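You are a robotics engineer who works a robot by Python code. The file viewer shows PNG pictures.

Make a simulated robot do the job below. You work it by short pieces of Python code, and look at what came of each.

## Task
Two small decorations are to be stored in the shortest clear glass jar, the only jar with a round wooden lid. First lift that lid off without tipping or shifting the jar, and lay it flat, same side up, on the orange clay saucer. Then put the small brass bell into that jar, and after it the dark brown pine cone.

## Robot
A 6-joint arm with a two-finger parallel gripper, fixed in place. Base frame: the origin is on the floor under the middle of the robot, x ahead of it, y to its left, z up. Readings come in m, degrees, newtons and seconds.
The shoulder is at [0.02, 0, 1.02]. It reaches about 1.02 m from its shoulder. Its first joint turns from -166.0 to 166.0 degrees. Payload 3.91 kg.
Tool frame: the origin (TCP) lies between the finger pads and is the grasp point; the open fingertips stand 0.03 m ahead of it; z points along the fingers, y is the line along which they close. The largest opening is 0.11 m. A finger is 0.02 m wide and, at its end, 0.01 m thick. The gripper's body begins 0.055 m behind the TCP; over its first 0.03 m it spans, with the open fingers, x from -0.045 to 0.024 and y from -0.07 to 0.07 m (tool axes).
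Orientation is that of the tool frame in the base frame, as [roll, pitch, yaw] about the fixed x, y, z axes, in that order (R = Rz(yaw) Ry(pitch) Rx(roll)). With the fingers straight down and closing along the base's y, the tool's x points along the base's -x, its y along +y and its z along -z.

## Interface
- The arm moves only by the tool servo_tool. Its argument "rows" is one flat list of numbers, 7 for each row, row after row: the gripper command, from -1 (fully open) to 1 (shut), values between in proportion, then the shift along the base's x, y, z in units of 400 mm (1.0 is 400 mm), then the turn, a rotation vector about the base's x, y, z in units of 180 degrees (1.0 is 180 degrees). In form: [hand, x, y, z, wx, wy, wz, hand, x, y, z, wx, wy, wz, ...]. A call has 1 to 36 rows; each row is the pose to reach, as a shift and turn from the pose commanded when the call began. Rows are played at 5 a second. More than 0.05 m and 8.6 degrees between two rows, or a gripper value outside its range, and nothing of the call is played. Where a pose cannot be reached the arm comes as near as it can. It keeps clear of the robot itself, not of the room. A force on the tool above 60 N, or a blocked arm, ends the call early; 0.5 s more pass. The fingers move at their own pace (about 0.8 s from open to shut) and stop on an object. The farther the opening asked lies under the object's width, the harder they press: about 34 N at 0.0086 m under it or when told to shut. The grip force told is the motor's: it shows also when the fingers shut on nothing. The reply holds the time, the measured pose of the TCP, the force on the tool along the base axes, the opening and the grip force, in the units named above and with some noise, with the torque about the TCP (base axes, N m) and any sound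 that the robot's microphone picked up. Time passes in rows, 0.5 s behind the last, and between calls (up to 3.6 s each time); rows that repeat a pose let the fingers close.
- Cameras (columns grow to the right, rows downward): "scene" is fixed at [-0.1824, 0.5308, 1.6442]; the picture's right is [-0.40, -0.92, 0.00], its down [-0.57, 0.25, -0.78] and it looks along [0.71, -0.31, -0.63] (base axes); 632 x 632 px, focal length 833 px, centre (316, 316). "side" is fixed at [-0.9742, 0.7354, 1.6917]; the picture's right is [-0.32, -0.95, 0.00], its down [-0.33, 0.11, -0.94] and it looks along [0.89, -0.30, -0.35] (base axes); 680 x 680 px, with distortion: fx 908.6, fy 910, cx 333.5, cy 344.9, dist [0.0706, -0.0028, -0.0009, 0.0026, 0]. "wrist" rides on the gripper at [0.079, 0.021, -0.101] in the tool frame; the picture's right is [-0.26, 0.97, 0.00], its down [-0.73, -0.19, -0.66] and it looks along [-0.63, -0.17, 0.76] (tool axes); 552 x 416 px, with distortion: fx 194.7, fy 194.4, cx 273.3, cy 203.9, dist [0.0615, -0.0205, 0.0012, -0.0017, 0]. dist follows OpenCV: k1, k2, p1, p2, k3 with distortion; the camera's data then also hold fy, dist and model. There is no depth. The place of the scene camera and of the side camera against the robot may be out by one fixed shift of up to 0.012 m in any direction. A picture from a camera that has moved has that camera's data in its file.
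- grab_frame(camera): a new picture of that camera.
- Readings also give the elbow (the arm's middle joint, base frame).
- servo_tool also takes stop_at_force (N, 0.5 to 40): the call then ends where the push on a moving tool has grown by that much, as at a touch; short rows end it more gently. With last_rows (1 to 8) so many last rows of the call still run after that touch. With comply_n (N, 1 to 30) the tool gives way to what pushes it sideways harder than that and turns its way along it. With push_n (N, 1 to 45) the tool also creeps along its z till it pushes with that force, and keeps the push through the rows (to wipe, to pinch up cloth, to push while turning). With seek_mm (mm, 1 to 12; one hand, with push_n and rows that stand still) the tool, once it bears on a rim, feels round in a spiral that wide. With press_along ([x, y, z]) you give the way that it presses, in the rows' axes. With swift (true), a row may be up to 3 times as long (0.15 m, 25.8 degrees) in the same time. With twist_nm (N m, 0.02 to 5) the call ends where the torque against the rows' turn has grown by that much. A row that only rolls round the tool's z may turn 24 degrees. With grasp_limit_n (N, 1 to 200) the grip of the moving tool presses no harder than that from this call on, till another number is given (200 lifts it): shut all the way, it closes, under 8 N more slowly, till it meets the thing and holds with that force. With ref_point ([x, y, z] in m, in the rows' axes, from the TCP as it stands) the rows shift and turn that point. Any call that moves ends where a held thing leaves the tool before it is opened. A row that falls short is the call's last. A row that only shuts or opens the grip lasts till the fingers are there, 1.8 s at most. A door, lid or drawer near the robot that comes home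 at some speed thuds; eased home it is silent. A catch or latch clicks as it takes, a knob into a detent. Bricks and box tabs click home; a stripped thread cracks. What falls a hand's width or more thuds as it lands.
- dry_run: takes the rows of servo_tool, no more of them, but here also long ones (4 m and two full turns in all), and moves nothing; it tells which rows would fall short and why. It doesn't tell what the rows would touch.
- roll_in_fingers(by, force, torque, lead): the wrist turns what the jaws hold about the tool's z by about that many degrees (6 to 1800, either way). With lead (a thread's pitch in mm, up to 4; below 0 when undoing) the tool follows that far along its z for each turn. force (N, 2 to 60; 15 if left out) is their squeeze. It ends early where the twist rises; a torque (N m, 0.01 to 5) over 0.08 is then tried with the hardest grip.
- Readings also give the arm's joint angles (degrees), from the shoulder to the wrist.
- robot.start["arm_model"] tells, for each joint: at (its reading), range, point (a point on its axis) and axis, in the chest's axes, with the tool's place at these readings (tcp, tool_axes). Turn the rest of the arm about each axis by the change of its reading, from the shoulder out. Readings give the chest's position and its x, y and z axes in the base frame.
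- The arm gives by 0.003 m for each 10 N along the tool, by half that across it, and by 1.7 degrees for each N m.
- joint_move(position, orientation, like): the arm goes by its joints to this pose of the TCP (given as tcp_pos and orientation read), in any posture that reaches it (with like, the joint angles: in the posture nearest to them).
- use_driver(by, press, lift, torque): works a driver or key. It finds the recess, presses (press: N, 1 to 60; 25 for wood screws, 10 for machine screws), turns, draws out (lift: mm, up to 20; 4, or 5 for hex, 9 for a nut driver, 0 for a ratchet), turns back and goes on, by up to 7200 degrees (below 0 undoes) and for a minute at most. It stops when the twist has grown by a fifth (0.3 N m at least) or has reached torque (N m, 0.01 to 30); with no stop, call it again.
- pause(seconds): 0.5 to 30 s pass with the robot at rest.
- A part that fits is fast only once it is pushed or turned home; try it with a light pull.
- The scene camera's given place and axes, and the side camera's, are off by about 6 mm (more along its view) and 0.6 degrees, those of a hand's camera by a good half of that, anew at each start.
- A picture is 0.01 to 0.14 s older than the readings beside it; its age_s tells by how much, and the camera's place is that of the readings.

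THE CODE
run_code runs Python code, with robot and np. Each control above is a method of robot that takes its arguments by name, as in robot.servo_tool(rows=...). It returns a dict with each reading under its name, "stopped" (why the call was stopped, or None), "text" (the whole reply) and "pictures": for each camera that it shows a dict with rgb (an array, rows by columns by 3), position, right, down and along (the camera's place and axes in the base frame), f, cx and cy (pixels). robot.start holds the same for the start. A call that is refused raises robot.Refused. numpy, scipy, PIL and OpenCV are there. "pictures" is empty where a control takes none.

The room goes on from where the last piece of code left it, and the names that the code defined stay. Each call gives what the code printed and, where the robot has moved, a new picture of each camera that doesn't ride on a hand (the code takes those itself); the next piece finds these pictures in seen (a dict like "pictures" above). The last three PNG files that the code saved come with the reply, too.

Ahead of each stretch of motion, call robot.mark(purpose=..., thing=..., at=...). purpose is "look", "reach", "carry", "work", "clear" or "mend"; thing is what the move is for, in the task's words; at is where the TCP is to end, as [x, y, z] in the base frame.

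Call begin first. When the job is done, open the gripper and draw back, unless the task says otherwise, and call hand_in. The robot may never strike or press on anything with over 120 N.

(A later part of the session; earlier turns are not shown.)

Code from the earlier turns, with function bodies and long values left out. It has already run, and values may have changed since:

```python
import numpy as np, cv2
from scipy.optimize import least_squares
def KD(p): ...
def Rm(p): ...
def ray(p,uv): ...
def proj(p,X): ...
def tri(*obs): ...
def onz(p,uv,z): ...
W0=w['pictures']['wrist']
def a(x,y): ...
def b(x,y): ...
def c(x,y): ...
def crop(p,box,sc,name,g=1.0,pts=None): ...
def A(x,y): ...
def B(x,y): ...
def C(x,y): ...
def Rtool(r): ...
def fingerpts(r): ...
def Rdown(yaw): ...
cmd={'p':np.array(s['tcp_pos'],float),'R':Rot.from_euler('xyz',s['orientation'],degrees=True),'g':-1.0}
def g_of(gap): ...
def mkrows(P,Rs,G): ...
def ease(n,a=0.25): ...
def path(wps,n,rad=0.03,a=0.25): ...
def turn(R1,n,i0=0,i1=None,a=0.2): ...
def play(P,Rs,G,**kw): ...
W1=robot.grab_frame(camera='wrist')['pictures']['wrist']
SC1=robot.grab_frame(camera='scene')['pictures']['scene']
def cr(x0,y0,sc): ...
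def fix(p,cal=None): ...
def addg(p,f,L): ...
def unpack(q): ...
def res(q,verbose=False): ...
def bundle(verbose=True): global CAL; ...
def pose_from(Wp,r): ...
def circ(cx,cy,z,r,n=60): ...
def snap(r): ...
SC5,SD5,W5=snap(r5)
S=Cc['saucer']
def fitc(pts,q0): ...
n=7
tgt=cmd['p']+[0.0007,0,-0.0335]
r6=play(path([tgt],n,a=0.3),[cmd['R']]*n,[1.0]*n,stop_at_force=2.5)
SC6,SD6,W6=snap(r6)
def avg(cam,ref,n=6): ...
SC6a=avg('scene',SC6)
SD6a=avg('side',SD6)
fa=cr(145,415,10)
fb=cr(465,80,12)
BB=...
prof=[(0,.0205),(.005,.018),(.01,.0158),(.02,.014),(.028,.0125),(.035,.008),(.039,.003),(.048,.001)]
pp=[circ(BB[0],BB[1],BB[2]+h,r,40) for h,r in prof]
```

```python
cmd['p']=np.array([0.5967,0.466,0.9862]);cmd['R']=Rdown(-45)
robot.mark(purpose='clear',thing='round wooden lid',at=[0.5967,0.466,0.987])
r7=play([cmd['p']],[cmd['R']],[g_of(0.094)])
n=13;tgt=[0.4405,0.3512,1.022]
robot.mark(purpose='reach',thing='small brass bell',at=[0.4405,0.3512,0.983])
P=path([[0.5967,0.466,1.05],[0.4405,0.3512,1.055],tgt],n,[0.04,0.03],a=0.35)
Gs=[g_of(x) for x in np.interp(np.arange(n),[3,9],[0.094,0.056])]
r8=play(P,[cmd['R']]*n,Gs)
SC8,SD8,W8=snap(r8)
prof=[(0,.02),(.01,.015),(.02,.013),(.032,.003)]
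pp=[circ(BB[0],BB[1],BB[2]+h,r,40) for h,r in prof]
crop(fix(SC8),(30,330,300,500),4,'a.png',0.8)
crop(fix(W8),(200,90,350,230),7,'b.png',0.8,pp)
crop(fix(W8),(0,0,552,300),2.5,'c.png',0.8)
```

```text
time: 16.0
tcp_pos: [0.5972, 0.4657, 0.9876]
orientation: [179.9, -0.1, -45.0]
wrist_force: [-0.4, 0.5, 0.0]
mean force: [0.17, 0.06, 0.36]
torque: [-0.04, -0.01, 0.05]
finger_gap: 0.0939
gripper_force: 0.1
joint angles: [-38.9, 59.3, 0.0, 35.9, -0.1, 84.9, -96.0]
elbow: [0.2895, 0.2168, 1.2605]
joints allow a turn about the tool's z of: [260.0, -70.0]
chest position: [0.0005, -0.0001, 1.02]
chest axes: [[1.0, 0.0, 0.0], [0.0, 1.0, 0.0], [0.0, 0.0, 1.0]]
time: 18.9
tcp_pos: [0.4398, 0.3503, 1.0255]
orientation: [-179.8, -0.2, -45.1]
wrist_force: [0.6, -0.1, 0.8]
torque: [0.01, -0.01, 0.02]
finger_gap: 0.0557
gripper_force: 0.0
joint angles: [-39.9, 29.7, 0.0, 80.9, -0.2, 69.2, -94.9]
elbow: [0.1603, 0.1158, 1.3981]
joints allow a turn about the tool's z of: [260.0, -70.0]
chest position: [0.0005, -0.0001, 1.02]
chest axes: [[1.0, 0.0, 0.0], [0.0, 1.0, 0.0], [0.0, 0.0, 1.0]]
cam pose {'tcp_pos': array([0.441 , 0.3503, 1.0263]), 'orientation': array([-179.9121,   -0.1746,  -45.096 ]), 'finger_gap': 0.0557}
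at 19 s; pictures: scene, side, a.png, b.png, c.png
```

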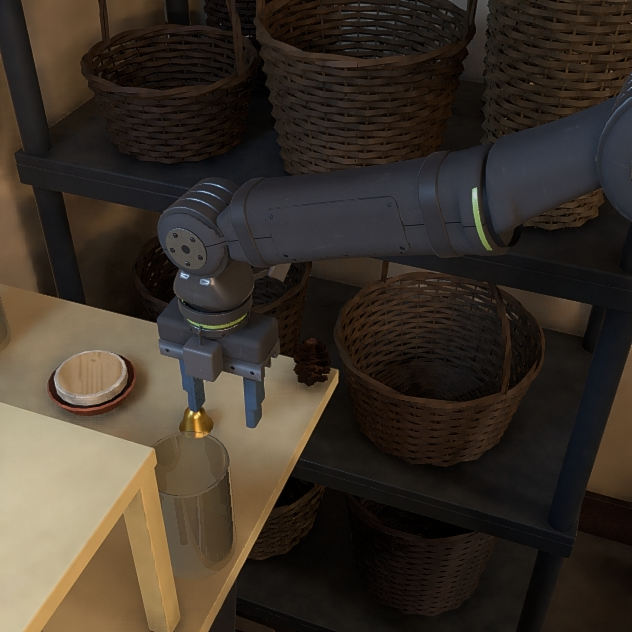

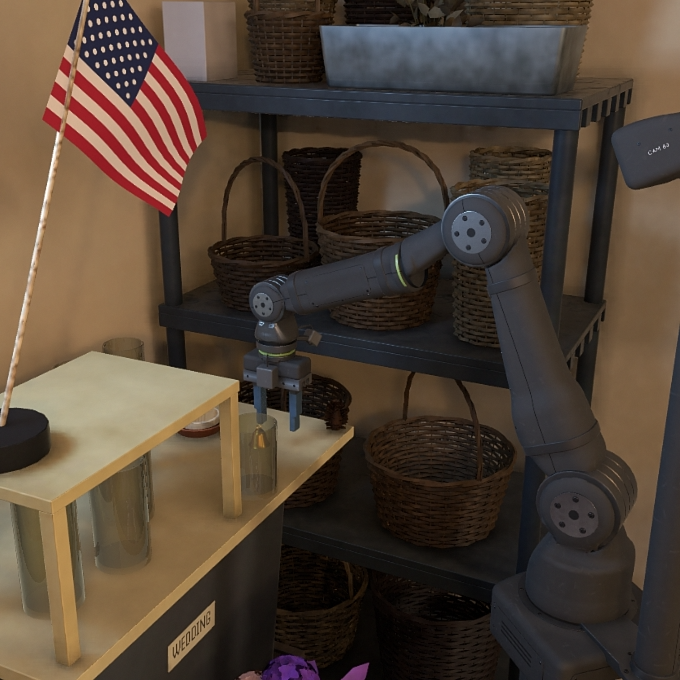

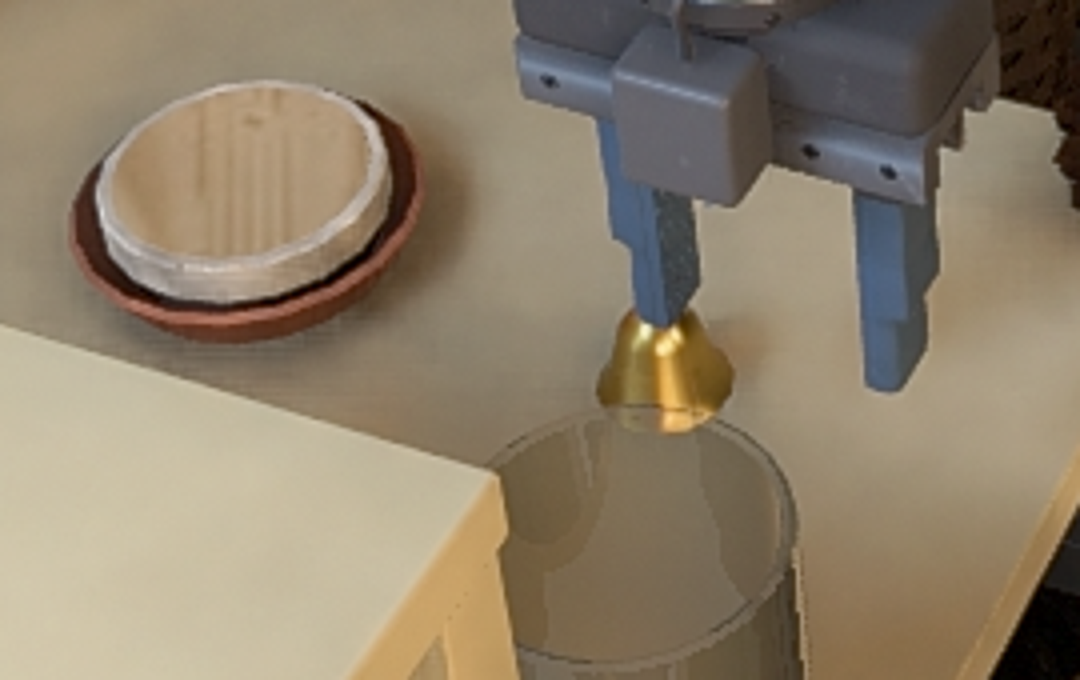

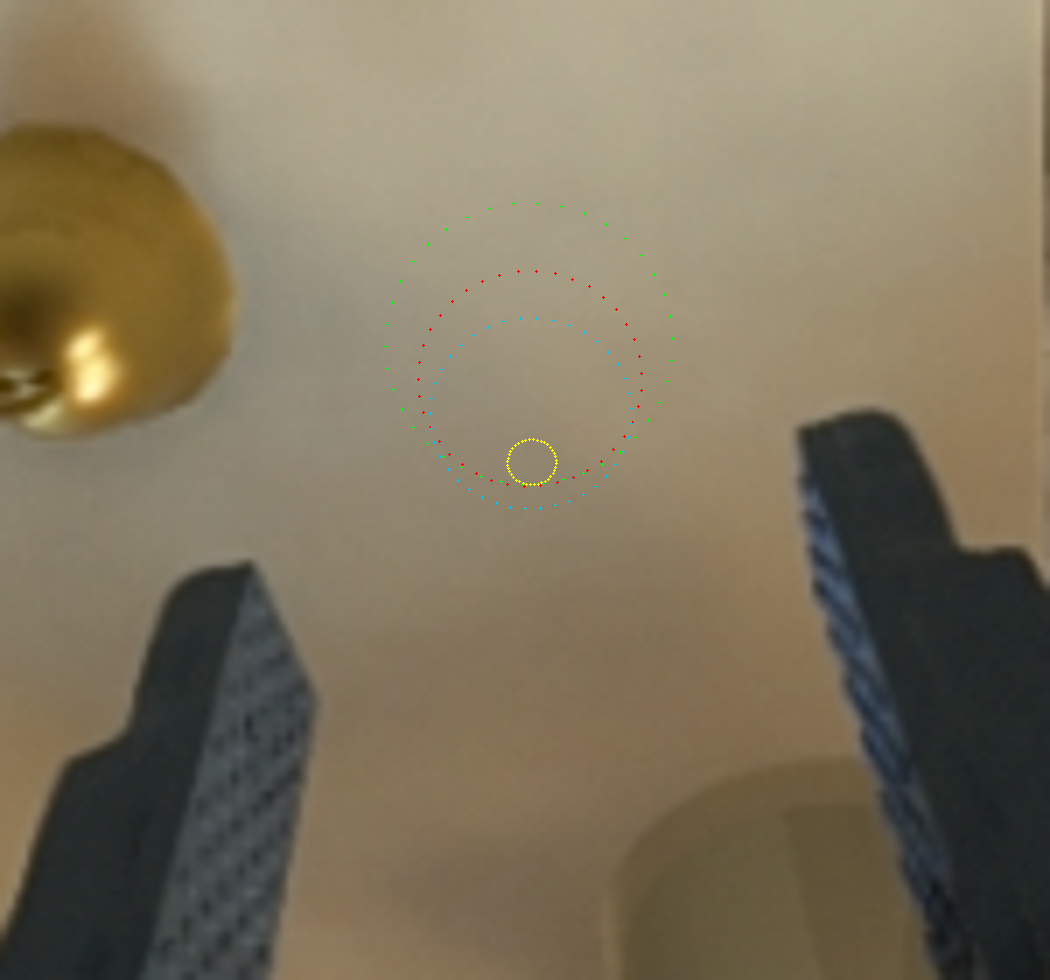

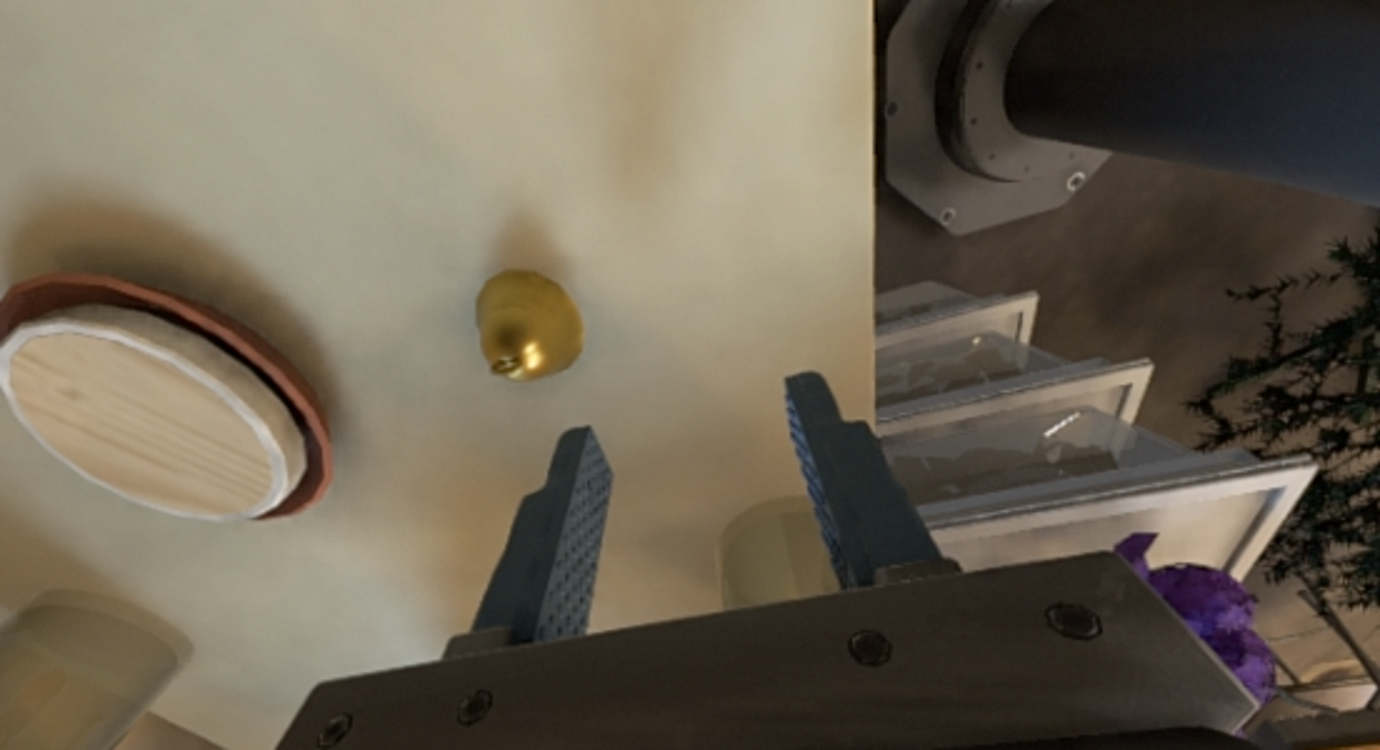

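```python
SC8b,SD8b,W8b=snap(r8)
SC8a=avg('scene',SC8b)
crop(W8b,(175,95,255,165),12,'a.png',0.8)
crop(SC8a,(160,395,230,450),12,'b.png',0.8)
d=np.abs(SC8a['rgb'].astype(int)-SC6a['rgb']).clip(0,63).astype(np.uint8)*4
crop({'rgb':d},(0,280,380,632),3,'c.png')
```

```text
cam pose {'tcp_pos': array([0.441 , 0.3503, 1.0263]), 'orientation': array([-179.9121,   -0.1746,  -45.096 ]), 'finger_gap': 0.0557}
at 19 s; pictures: a.png, b.png, c.png
```

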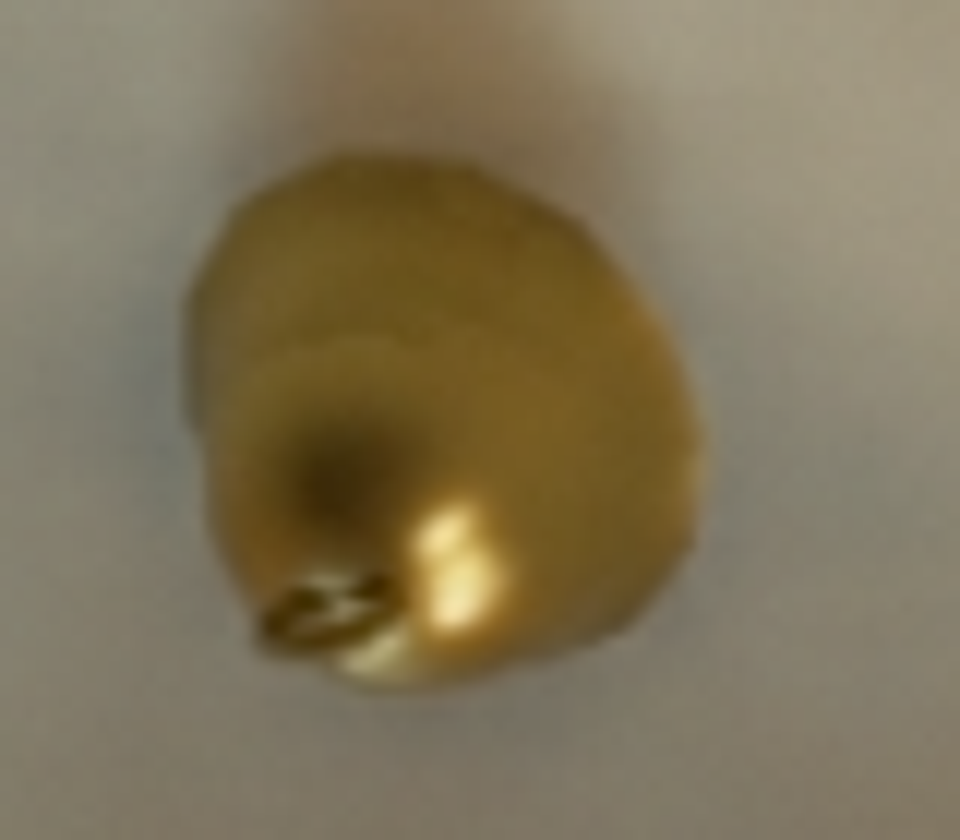

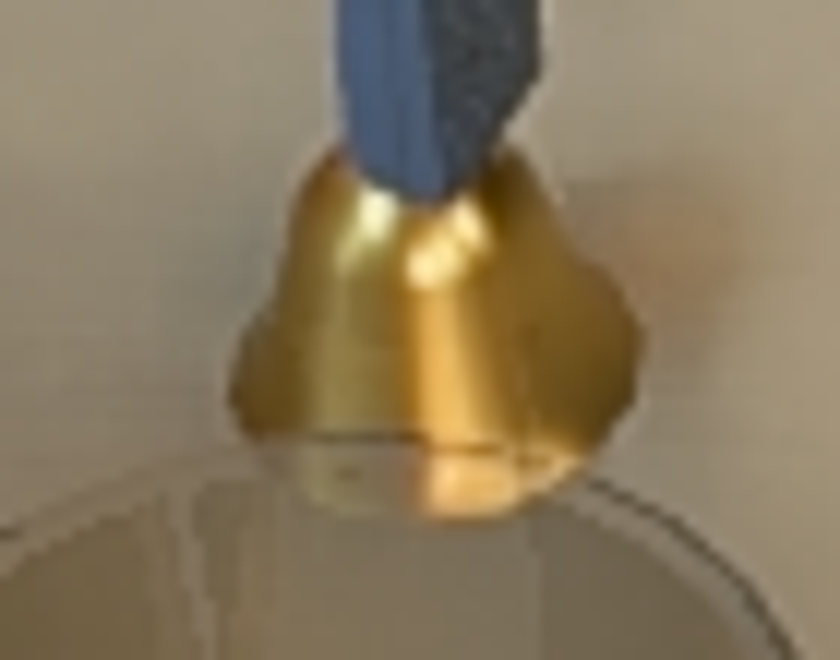

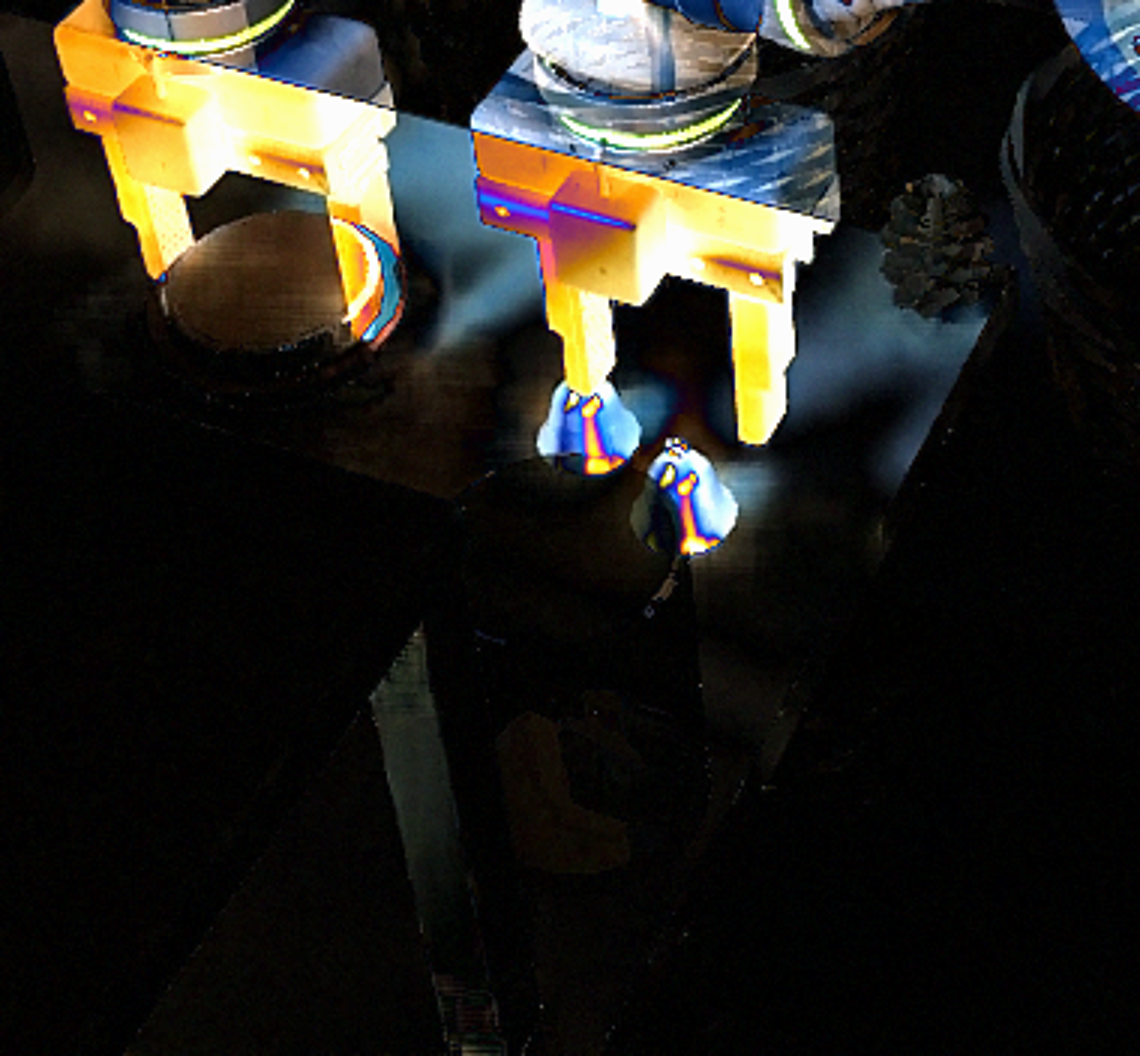

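```python
fa=cr(175,95,12);fb=cr(160,395,12)
BB=fitc([(W8b,[fa(*u) for u in [(190,420),(183,315),(235,205),(335,152),(465,160),(580,215),(665,320),(708,440),(695,545),(630,628)]]),
 (SC8a,[fb(*u) for u in [(245,320),(226,385),(250,445),(305,505),(380,525),(490,520),(575,475),(632,400),(645,335),(610,275)]])],[.49,.38,.938,.02])
e=onz(fix(W8b),fa(400,592),.976)-onz(fix(W8b),fa(255,640),.976);print('ring',e,np.degrees(np.arctan2(e[1],e[0])))
print(onz(fix(W8b),fa(328,616),.976))
# finger thickness, tool frame
def tool_on(p,uv,ax,val):
    o,d=ray(fix(p),uv);R=Rtool(p['r']);o=R.T@(o-p['r']['tcp_pos']);d=R.T@d
    return o+d*(val-o[ax])/d[ax]
f1=cr(70,270,6)
for nm,u,x in [('tip in',(970,975),-.01),('tip out',(1030,978),-.01),('step in',(1020,845),-.01),('step out',(1047,843),-.01),('blue top out',(1035,620),-.01),('blue top in',(937,580),-.01),('grey low out',(1022,620),-.0115),('grey low in',(945,600),-.0115),('grey top out',(1020,560),-.0115)]:
    print(nm,tool_on(SC1,f1(*u),0,x))
f0=cr(100,120,3)
for nm,u,x in [('tip in',(763,62),.01),('tip out',(812,55),.01),('step in',(858,110),.01),('step out',(897,108),.01),('blue top out',(1066,270),.01),('grey low out',(1090,270),.0115),('grey top out',(1160,335),.0115)]:
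    print(nm,tool_on(W0,f0(*u),0,x))
```

```text
[0.4963 0.372  0.9358 0.0199] [ 2.   1.3  0.4 -0.6 -1.5 -1.6 -2.1 -1.4 -0.5  0.5 -1.1 -1.3 -1.6  0.2
  0.6  1.7  1.4  1.   1.5  1. ]
ring [-0.0072 -0.008   0.    ] -131.7073989290674
[0.497  0.3708 0.976 ]
tip in [-0.01    0.0559  0.0293]
tip out [-0.01    0.0652  0.0264]
step in [-0.01    0.0653  0.0008]
step out [-0.01    0.0693 -0.001 ]
blue top out [-0.01    0.07   -0.0413]
blue top in [-0.01    0.0563 -0.0438]
grey low out [-0.0115  0.0689 -0.0422]
grey low in [-0.0115  0.058  -0.0422]
grey top out [-0.0115  0.0693 -0.0526]
tip in [0.01   0.0552 0.0283]
tip out [0.01   0.0645 0.026 ]
step in [0.01   0.0638 0.0017]
step out [ 0.01    0.0693 -0.0004]
blue top out [ 0.01    0.0694 -0.0427]
grey low out [ 0.0115  0.0703 -0.0446]
grey top out [ 0.0115  0.0703 -0.0546]
at 19 s; pictures: none, as the robot has not moved
```

```python
cmd['p']=np.array([0.4403,0.3503,1.0245])
n=8;tgt=[0.4955,0.3715,0.9815]
robot.mark(purpose='reach',thing='small brass bell',at=tgt)
r9=play(path([[tgt[0],tgt[1],1.0245],tgt],n,0.028,a=0.35),[cmd['R']]*n,[g_of(0.056)]*n)
SC9,SD9,W9=snap(r9)
pp=[circ(BB[0],BB[1],.938+h,r,40) for h,r in prof]
crop(fix(SC9),(140,350,260,460),8,'a.png',0.8,[fingerpts(SC9['r'])])
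crop(fix(W9),(200,90,350,230),7,'b.png',0.8,pp)
```

```text
time: 21.0
tcp_pos: [0.4959, 0.3733, 0.9843]
orientation: [-179.9, -0.1, -45.1]
wrist_force: [-0.1, -0.8, -0.1]
torque: [0.03, -0.01, -0.02]
finger_gap: 0.0557
gripper_force: 0.1
joint angles: [-38.1, 39.5, 0.0, 72.1, -0.1, 68.3, -96.7]
elbow: [0.2128, 0.15, 1.3635]
joints allow a turn about the tool's z of: [270.0, -70.0]
chest position: [0.0005, -0.0001, 1.02]
chest axes: [[1.0, 0.0, 0.0], [0.0, 1.0, 0.0], [0.0, 0.0, 1.0]]
cam pose {'tcp_pos': array([0.497 , 0.3732, 0.9826]), 'orientation': array([-179.9414,   -0.0895,  -45.1399]), 'finger_gap': 0.0557}
at 21 s; pictures: scene, side, a.png, b.png
```

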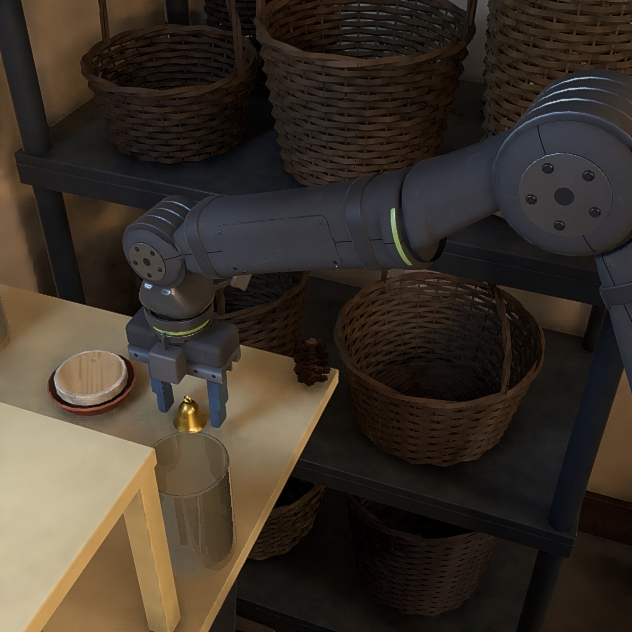

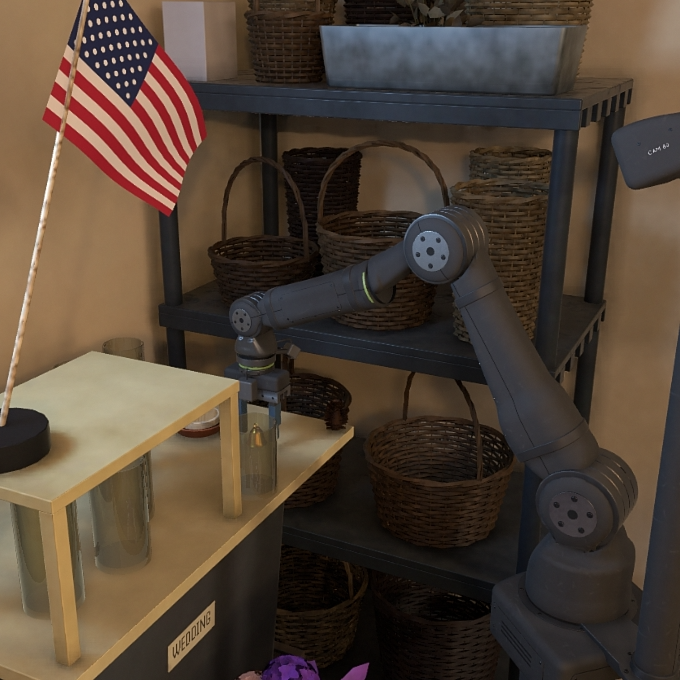

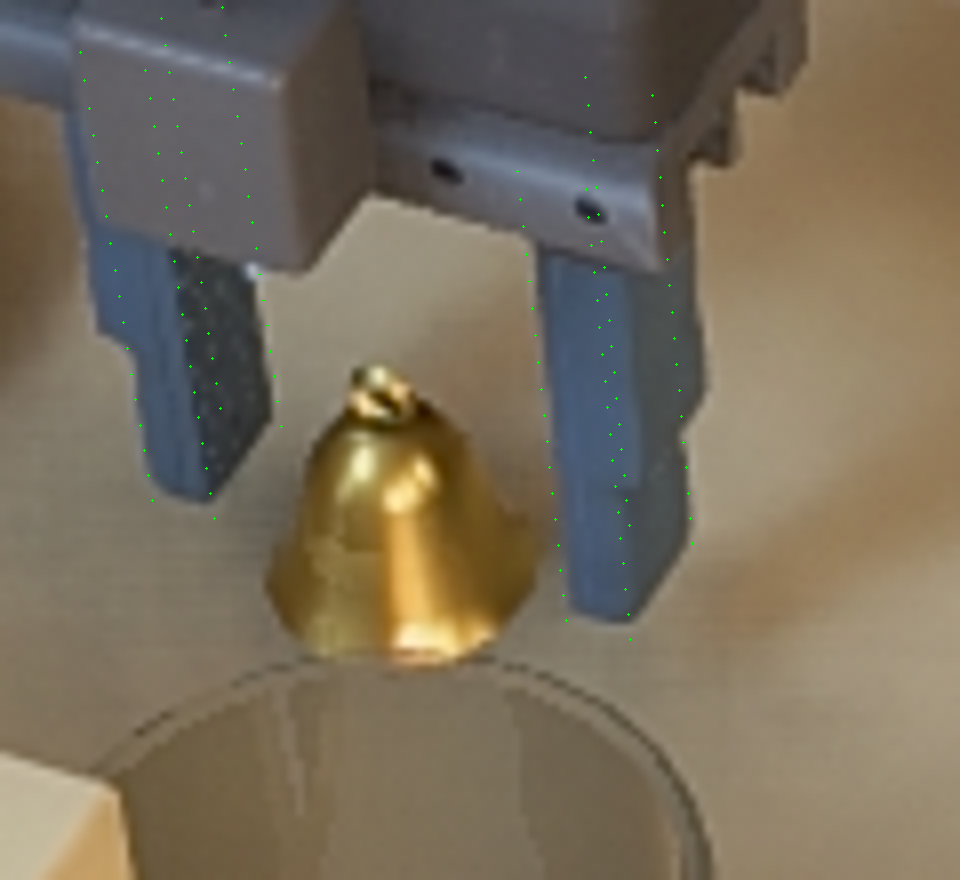

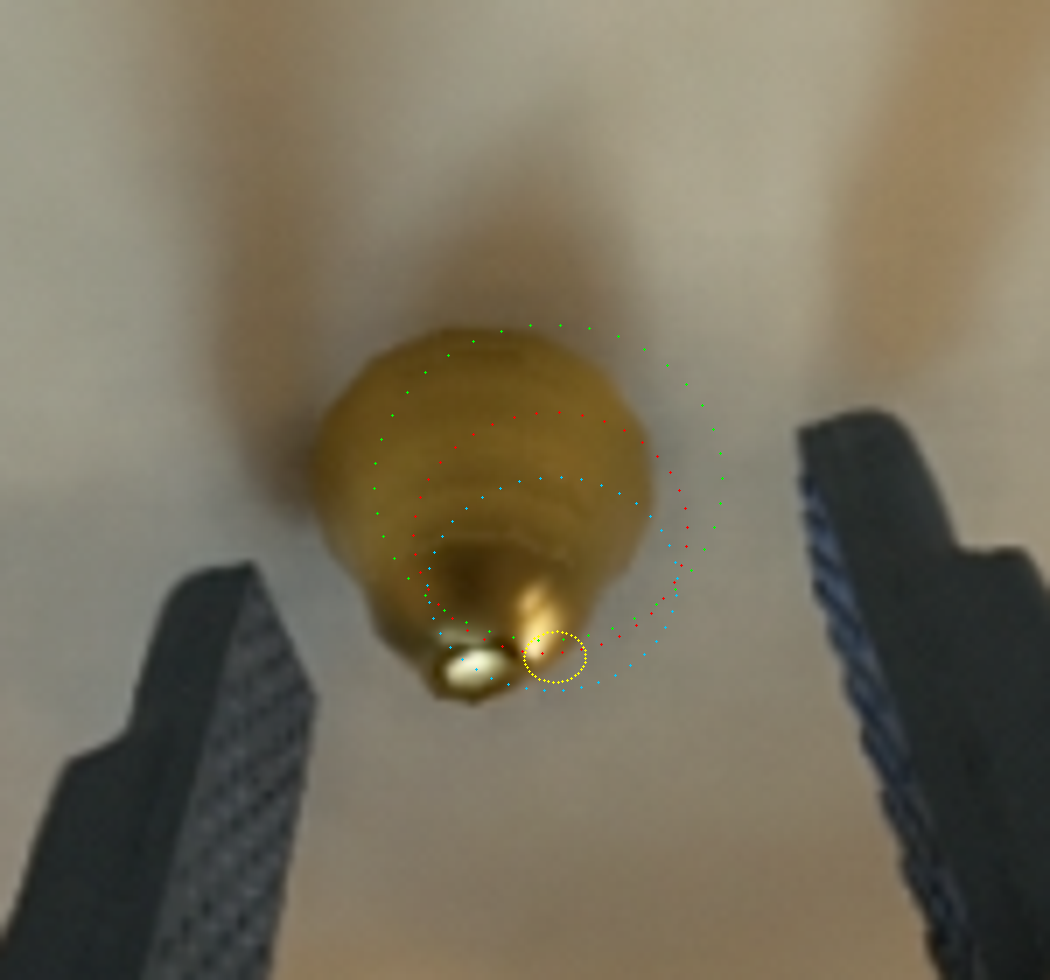

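```python
SC9b,SD9b,W9b=snap(r9)
fa=cr(200,90,7);fb=cr(140,350,8)
obsW=(W9,[fa(*u) for u in [(330,545),(310,480),(325,410),(375,357),(440,328),(515,330),(585,355),(635,410),(655,480),(635,550)]])
obsS=(SC9,[fb(*u) for u in [(278,535),(266,585),(285,628),(330,658),(385,668),(445,662),(500,635),(535,585),(538,535)]])
BB2=fitc([obsW,obsS],[.5,.38,.938,.02])
for p,U in (obsW,obsS):
    P=np.array([onz(fix(p),u,.938) for u in U]);q=least_squares(lambda q:np.hypot(P[:,0]-q[0],P[:,1]-q[1])-q[2],[.5,.37,.02]).x
    print(q,Rtool(p['r']).T@(np.r_[q[:2],.938]-p['r']['tcp_pos']))
crop(fix(W9b),(200,90,350,230),7,'b.png',0.8,[circ(BB2[0],BB2[1],.938+h,r,40) for h,r in prof])
```

```text
cam pose {'tcp_pos': array([0.497 , 0.3732, 0.9826]), 'orientation': array([-179.9414,   -0.0895,  -45.1399]), 'finger_gap': 0.0557}
[0.5031 0.3752 0.9383 0.0197] [-0.3  0.   0.2 -0.1 -0.  -0.3  0.1 -0.   0.  -0.3  0.5  0.  -0.2 -0.2
 -0.1  0.3  0.4 -0.2  0.2]
[0.5031 0.3753 0.0196] [ 0.0027 -0.0057  0.0446]
[0.5035 0.3751 0.0199] [ 0.0032 -0.0059  0.0446]
at 21 s; pictures: b.png
```

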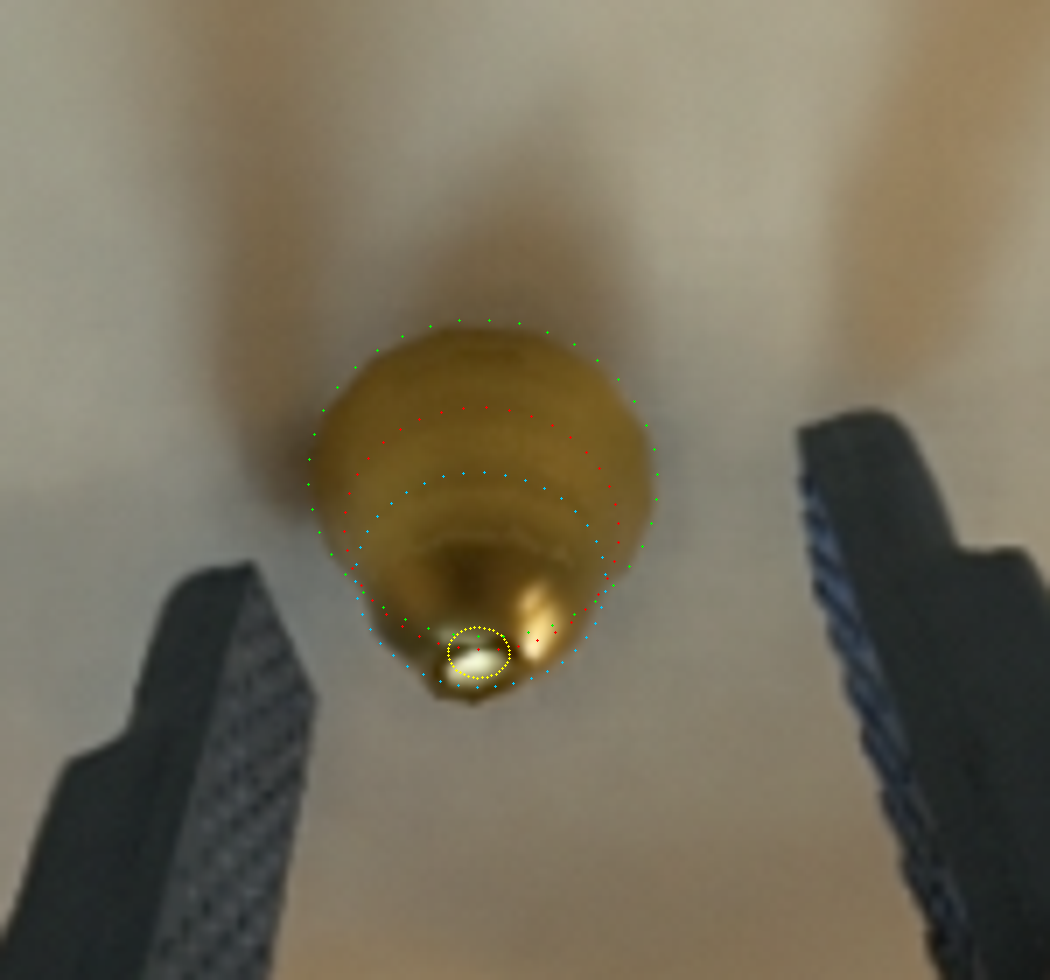

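```python
tgt=cmd['p']+[0.0062,0.002,0.0]
robot.mark(purpose='reach',thing='small brass bell',at=[float(x) for x in tgt])
P=[cmd['p']+(tgt-cmd['p'])*0.55,tgt,tgt]
r10=play(P,[cmd['R']]*3,[g_of(.05),g_of(.042),1.0],grasp_limit_n=10)
SC10,SD10,W10=snap(r10)
pp=[circ(BB2[0],BB2[1],.938+h,r,40) for h,r in prof]
crop(fix(SC10),(140,350,260,460),8,'a.png',0.8)
crop(fix(W10),(200,90,350,230),7,'b.png',0.8,pp)
```

```text
time: 23.7
tcp_pos: [0.5014, 0.3758, 0.9833]
orientation: [179.9, -0.1, -45.1]
wrist_force: [0.6, -0.1, -0.1]
torque: [0.01, -0.01, -0.01]
finger_gap: 0.0259
gripper_force: 8.0
joint angles: [-37.9, 40.2, 0.0, 70.9, -0.1, 68.9, -96.9]
elbow: [0.2167, 0.1528, 1.3595]
joints allow a turn about the tool's z of: [270.0, -70.0]
chest position: [0.0005, -0.0001, 1.02]
chest axes: [[1.0, 0.0, 0.0], [0.0, 1.0, 0.0], [0.0, 0.0, 1.0]]
cam pose {'tcp_pos': array([0.502 , 0.3744, 0.9816]), 'orientation': array([179.8783,  -0.1715, -45.0878]), 'finger_gap': 0.0259}
at 24 s; pictures: scene, side, a.png, b.png
```

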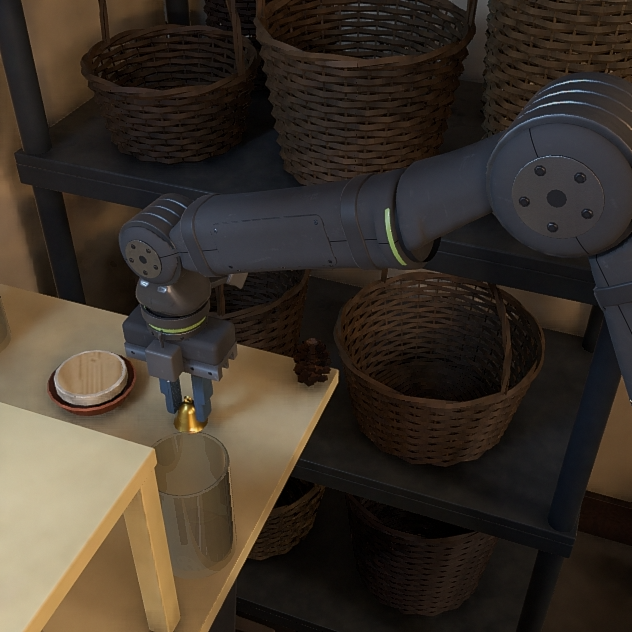

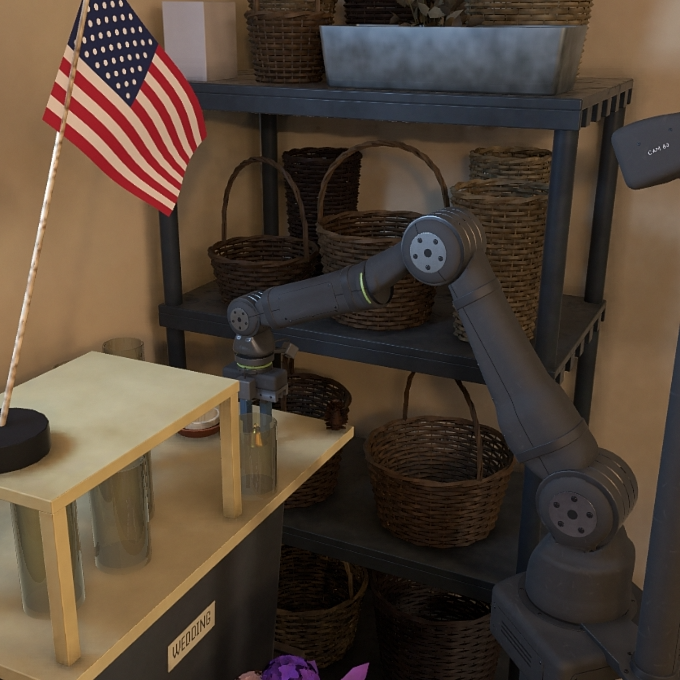

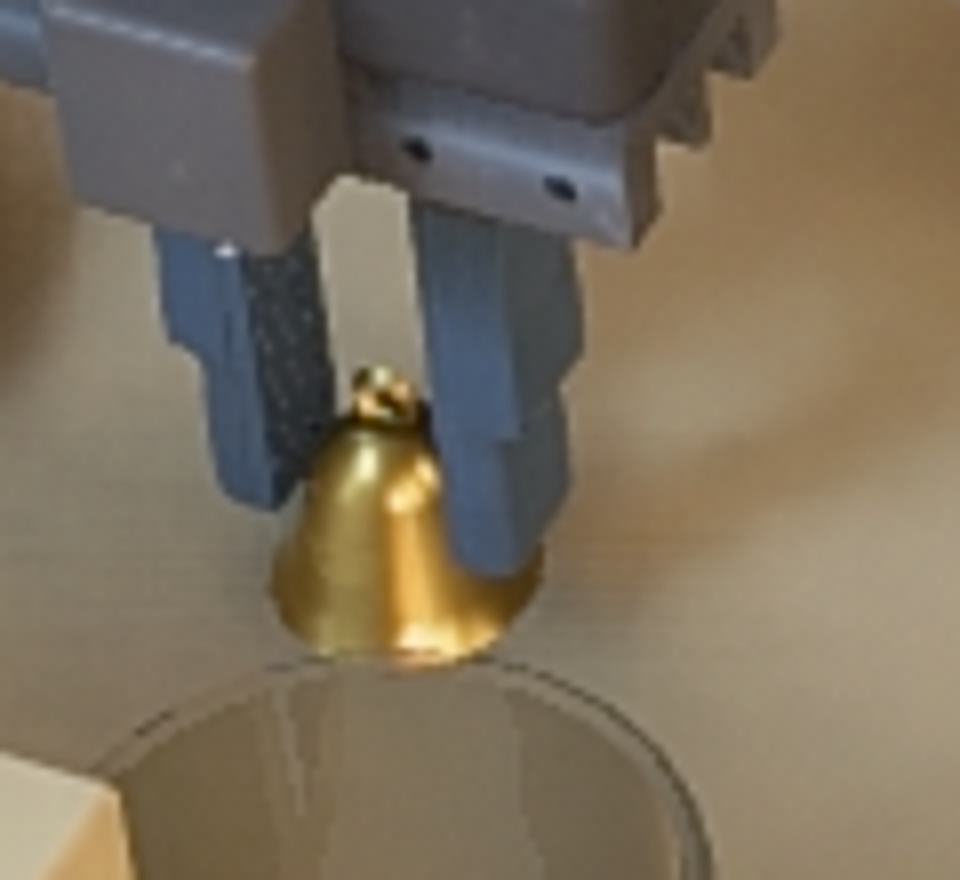

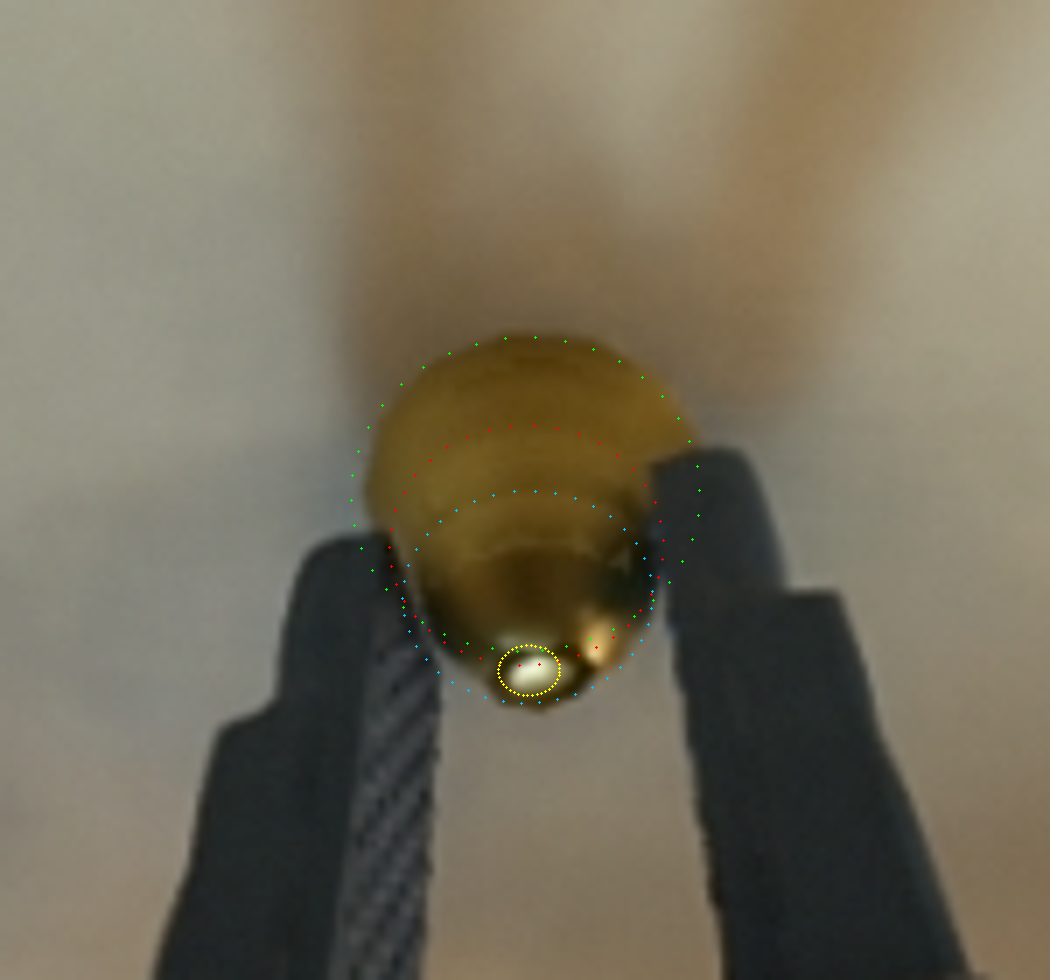

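```python
J=np.array([0.3376,0.4213])
robot.mark(purpose='carry',thing='small brass bell',at=[0.3376,0.4213,1.01])
n=4
r11=play(path([cmd['p']+[0,0,0.025]],n,a=0.5),[cmd['R']]*n,[1.0]*n)
SC11,SD11,W11=snap(r11)
if abs(r11['finger_gap']-r10['finger_gap'])<0.0005 and not r11['stopped']:
    n=13;p0=cmd['p'].copy()
    P=path([[p0[0],p0[1],1.137],[J[0]-.0005,J[1]-.0013,1.137],[J[0]-.0005,J[1]-.0013,1.115]],n,[0.09,0.02],a=0.35)
    r12=play(P,[cmd['R']]*n,[1.0]*n)
    SC12,SD12,W12=snap(r12)
    jc=[circ(*J,1.058,.0371),circ(*J,1.058,.0397)]
    crop(fix(SC12),(110,340,270,590),4,'a.png',0.8,jc)
    crop(fix(W12),(190,70,360,230),6,'b.png',0.8,jc)
```

```text
time: 25.0
tcp_pos: [0.5019, 0.3754, 1.0075]
orientation: [179.9, -0.1, -45.1]
wrist_force: [0.0, 0.3, 0.4]
torque: [0.0, 0.03, -0.01]
finger_gap: 0.0259
gripper_force: 8.4
joint angles: [-38.0, 38.8, 0.0, 69.5, -0.1, 71.7, -96.8]
elbow: [0.2091, 0.1498, 1.3661]
joints allow a turn about the tool's z of: [270.0, -70.0]
chest position: [0.0005, -0.0001, 1.02]
chest axes: [[1.0, 0.0, 0.0], [0.0, 1.0, 0.0], [0.0, 0.0, 1.0]]
cam pose {'tcp_pos': array([0.5019, 0.3748, 1.0058]), 'orientation': array([-179.9942,   -0.225 ,  -45.0068]), 'finger_gap': 0.0259}
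time: 27.8
tcp_pos: [0.3366, 0.4213, 1.1151]
orientation: [179.9, -0.2, -45.1]
wrist_force: [-0.6, -0.6, 0.4]
torque: [0.04, -0.01, 0.01]
finger_gap: 0.0259
gripper_force: 8.2
joint angles: [-53.1, 23.2, 0.0, 76.7, -0.2, 80.2, -81.7]
elbow: [0.1032, 0.1114, 1.4164]
joints allow a turn about the tool's z of: [250.0, -90.0]
chest position: [0.0005, -0.0001, 1.02]
chest axes: [[1.0, 0.0, 0.0], [0.0, 1.0, 0.0], [0.0, 0.0, 1.0]]
cam pose {'tcp_pos': array([0.3369, 0.4205, 1.114 ]), 'orientation': array([179.8683,  -0.0754, -45.1137]), 'finger_gap': 0.0259}
at 28 s; pictures: scene, side, a.png, b.png
```

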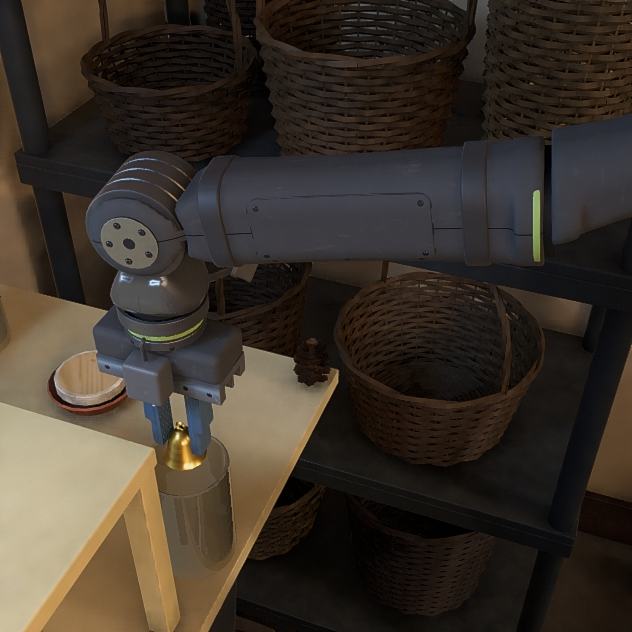

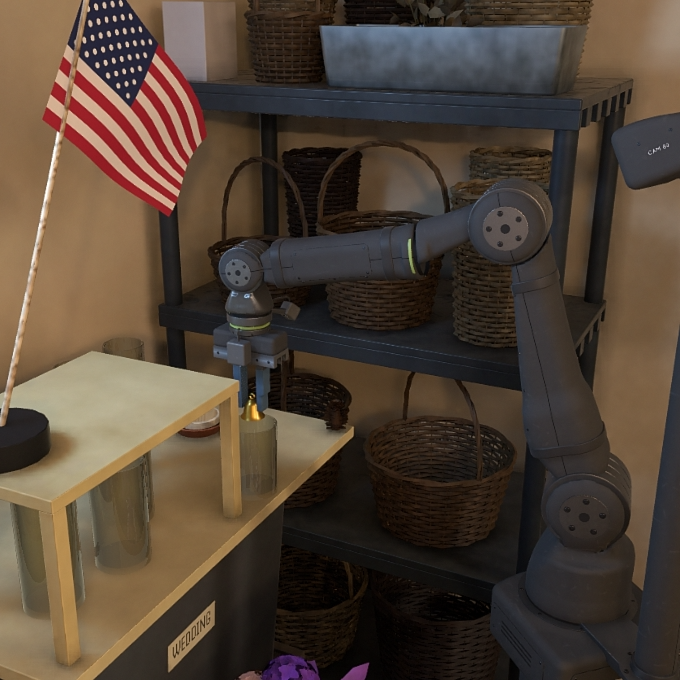

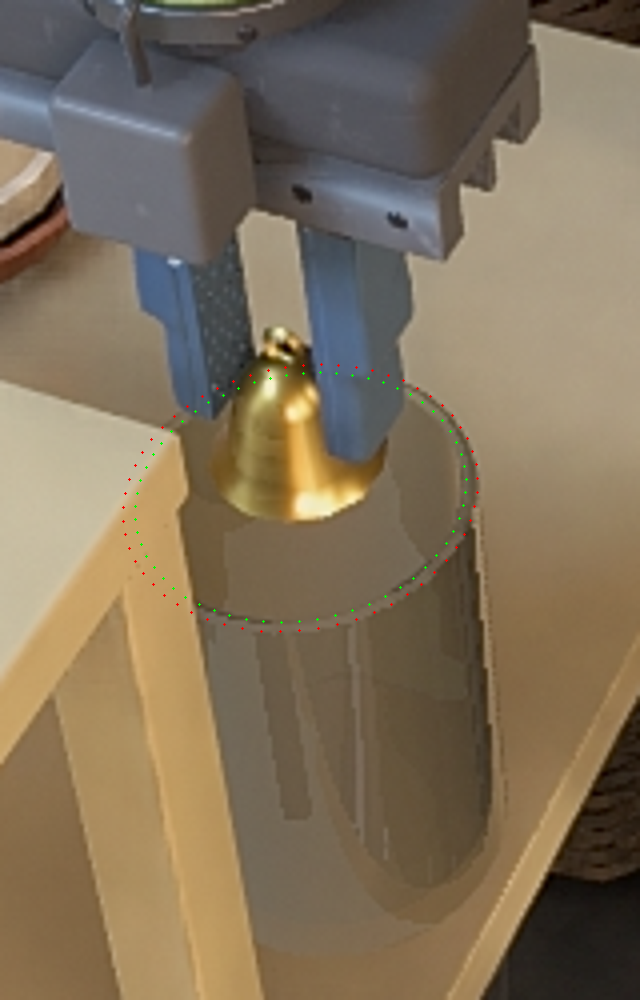

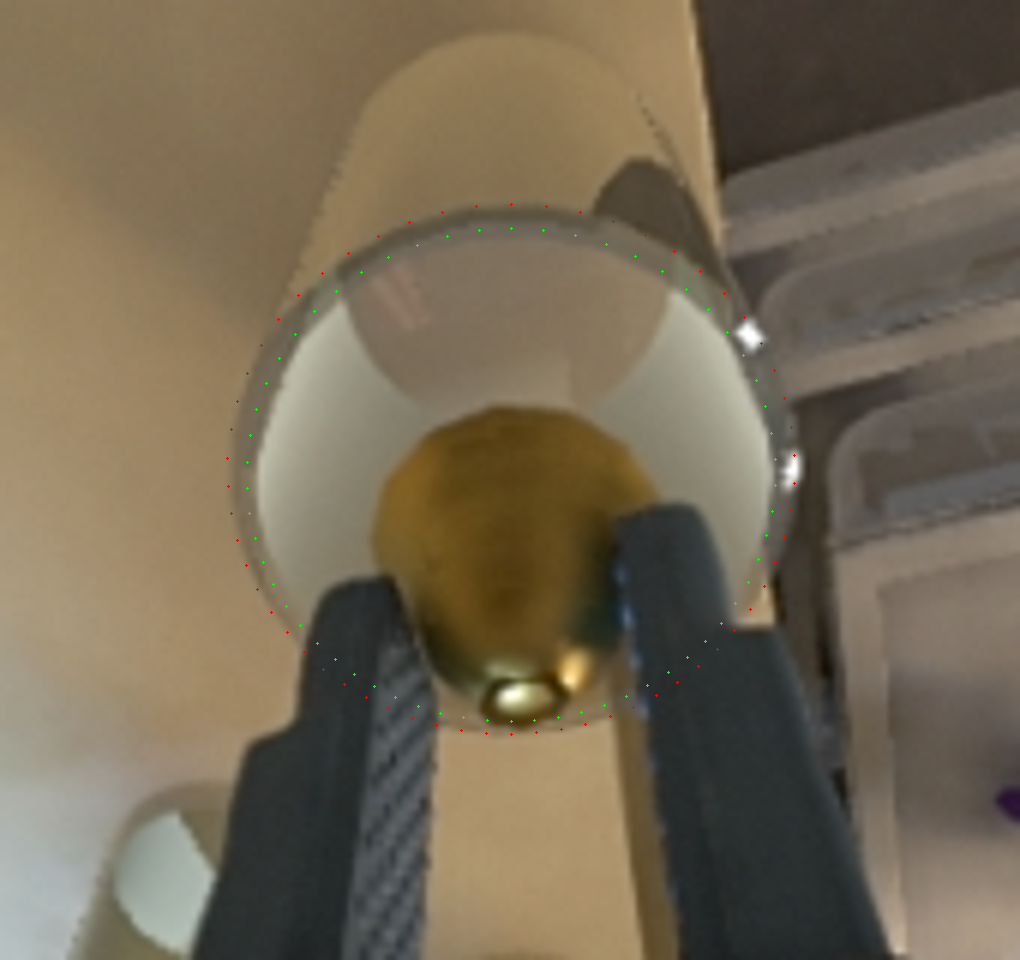

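```python
n=11;tgt=np.array([J[0]-.0005,J[1]-.001,1.009])
r13=play(path([tgt],n,a=0.45),[cmd['R']]*n,[1.0]*n)
SC13,SD13,W13=snap(r13)
crop(fix(SC13),(110,380,270,590),5,'a.png',0.8,jc)
crop(fix(W13),(150,70,400,280),4,'b.png',0.8,jc)
crop(fix(SD13),(215,370,305,510),7,'c.png',0.8)
```

```text
time: 30.4
tcp_pos: [0.3375, 0.4208, 1.0093]
orientation: [179.9, -0.1, -45.1]
wrist_force: [0.1, -0.4, 0.1]
torque: [0.0, 0.02, 0.03]
finger_gap: 0.0259
gripper_force: 8.0
joint angles: [-53.1, 28.5, 0.0, 85.3, -0.1, 66.2, -81.7]
elbow: [0.1236, 0.1404, 1.4031]
joints allow a turn about the tool's z of: [250.0, -90.0]
chest position: [0.0005, -0.0001, 1.02]
chest axes: [[1.0, 0.0, 0.0], [0.0, 1.0, 0.0], [0.0, 0.0, 1.0]]
cam pose {'tcp_pos': array([0.3385, 0.4206, 1.0097]), 'orientation': array([179.7974,  -0.0921, -45.0214]), 'finger_gap': 0.0259}
at 30 s; pictures: scene, side, a.png, b.png, c.png
```

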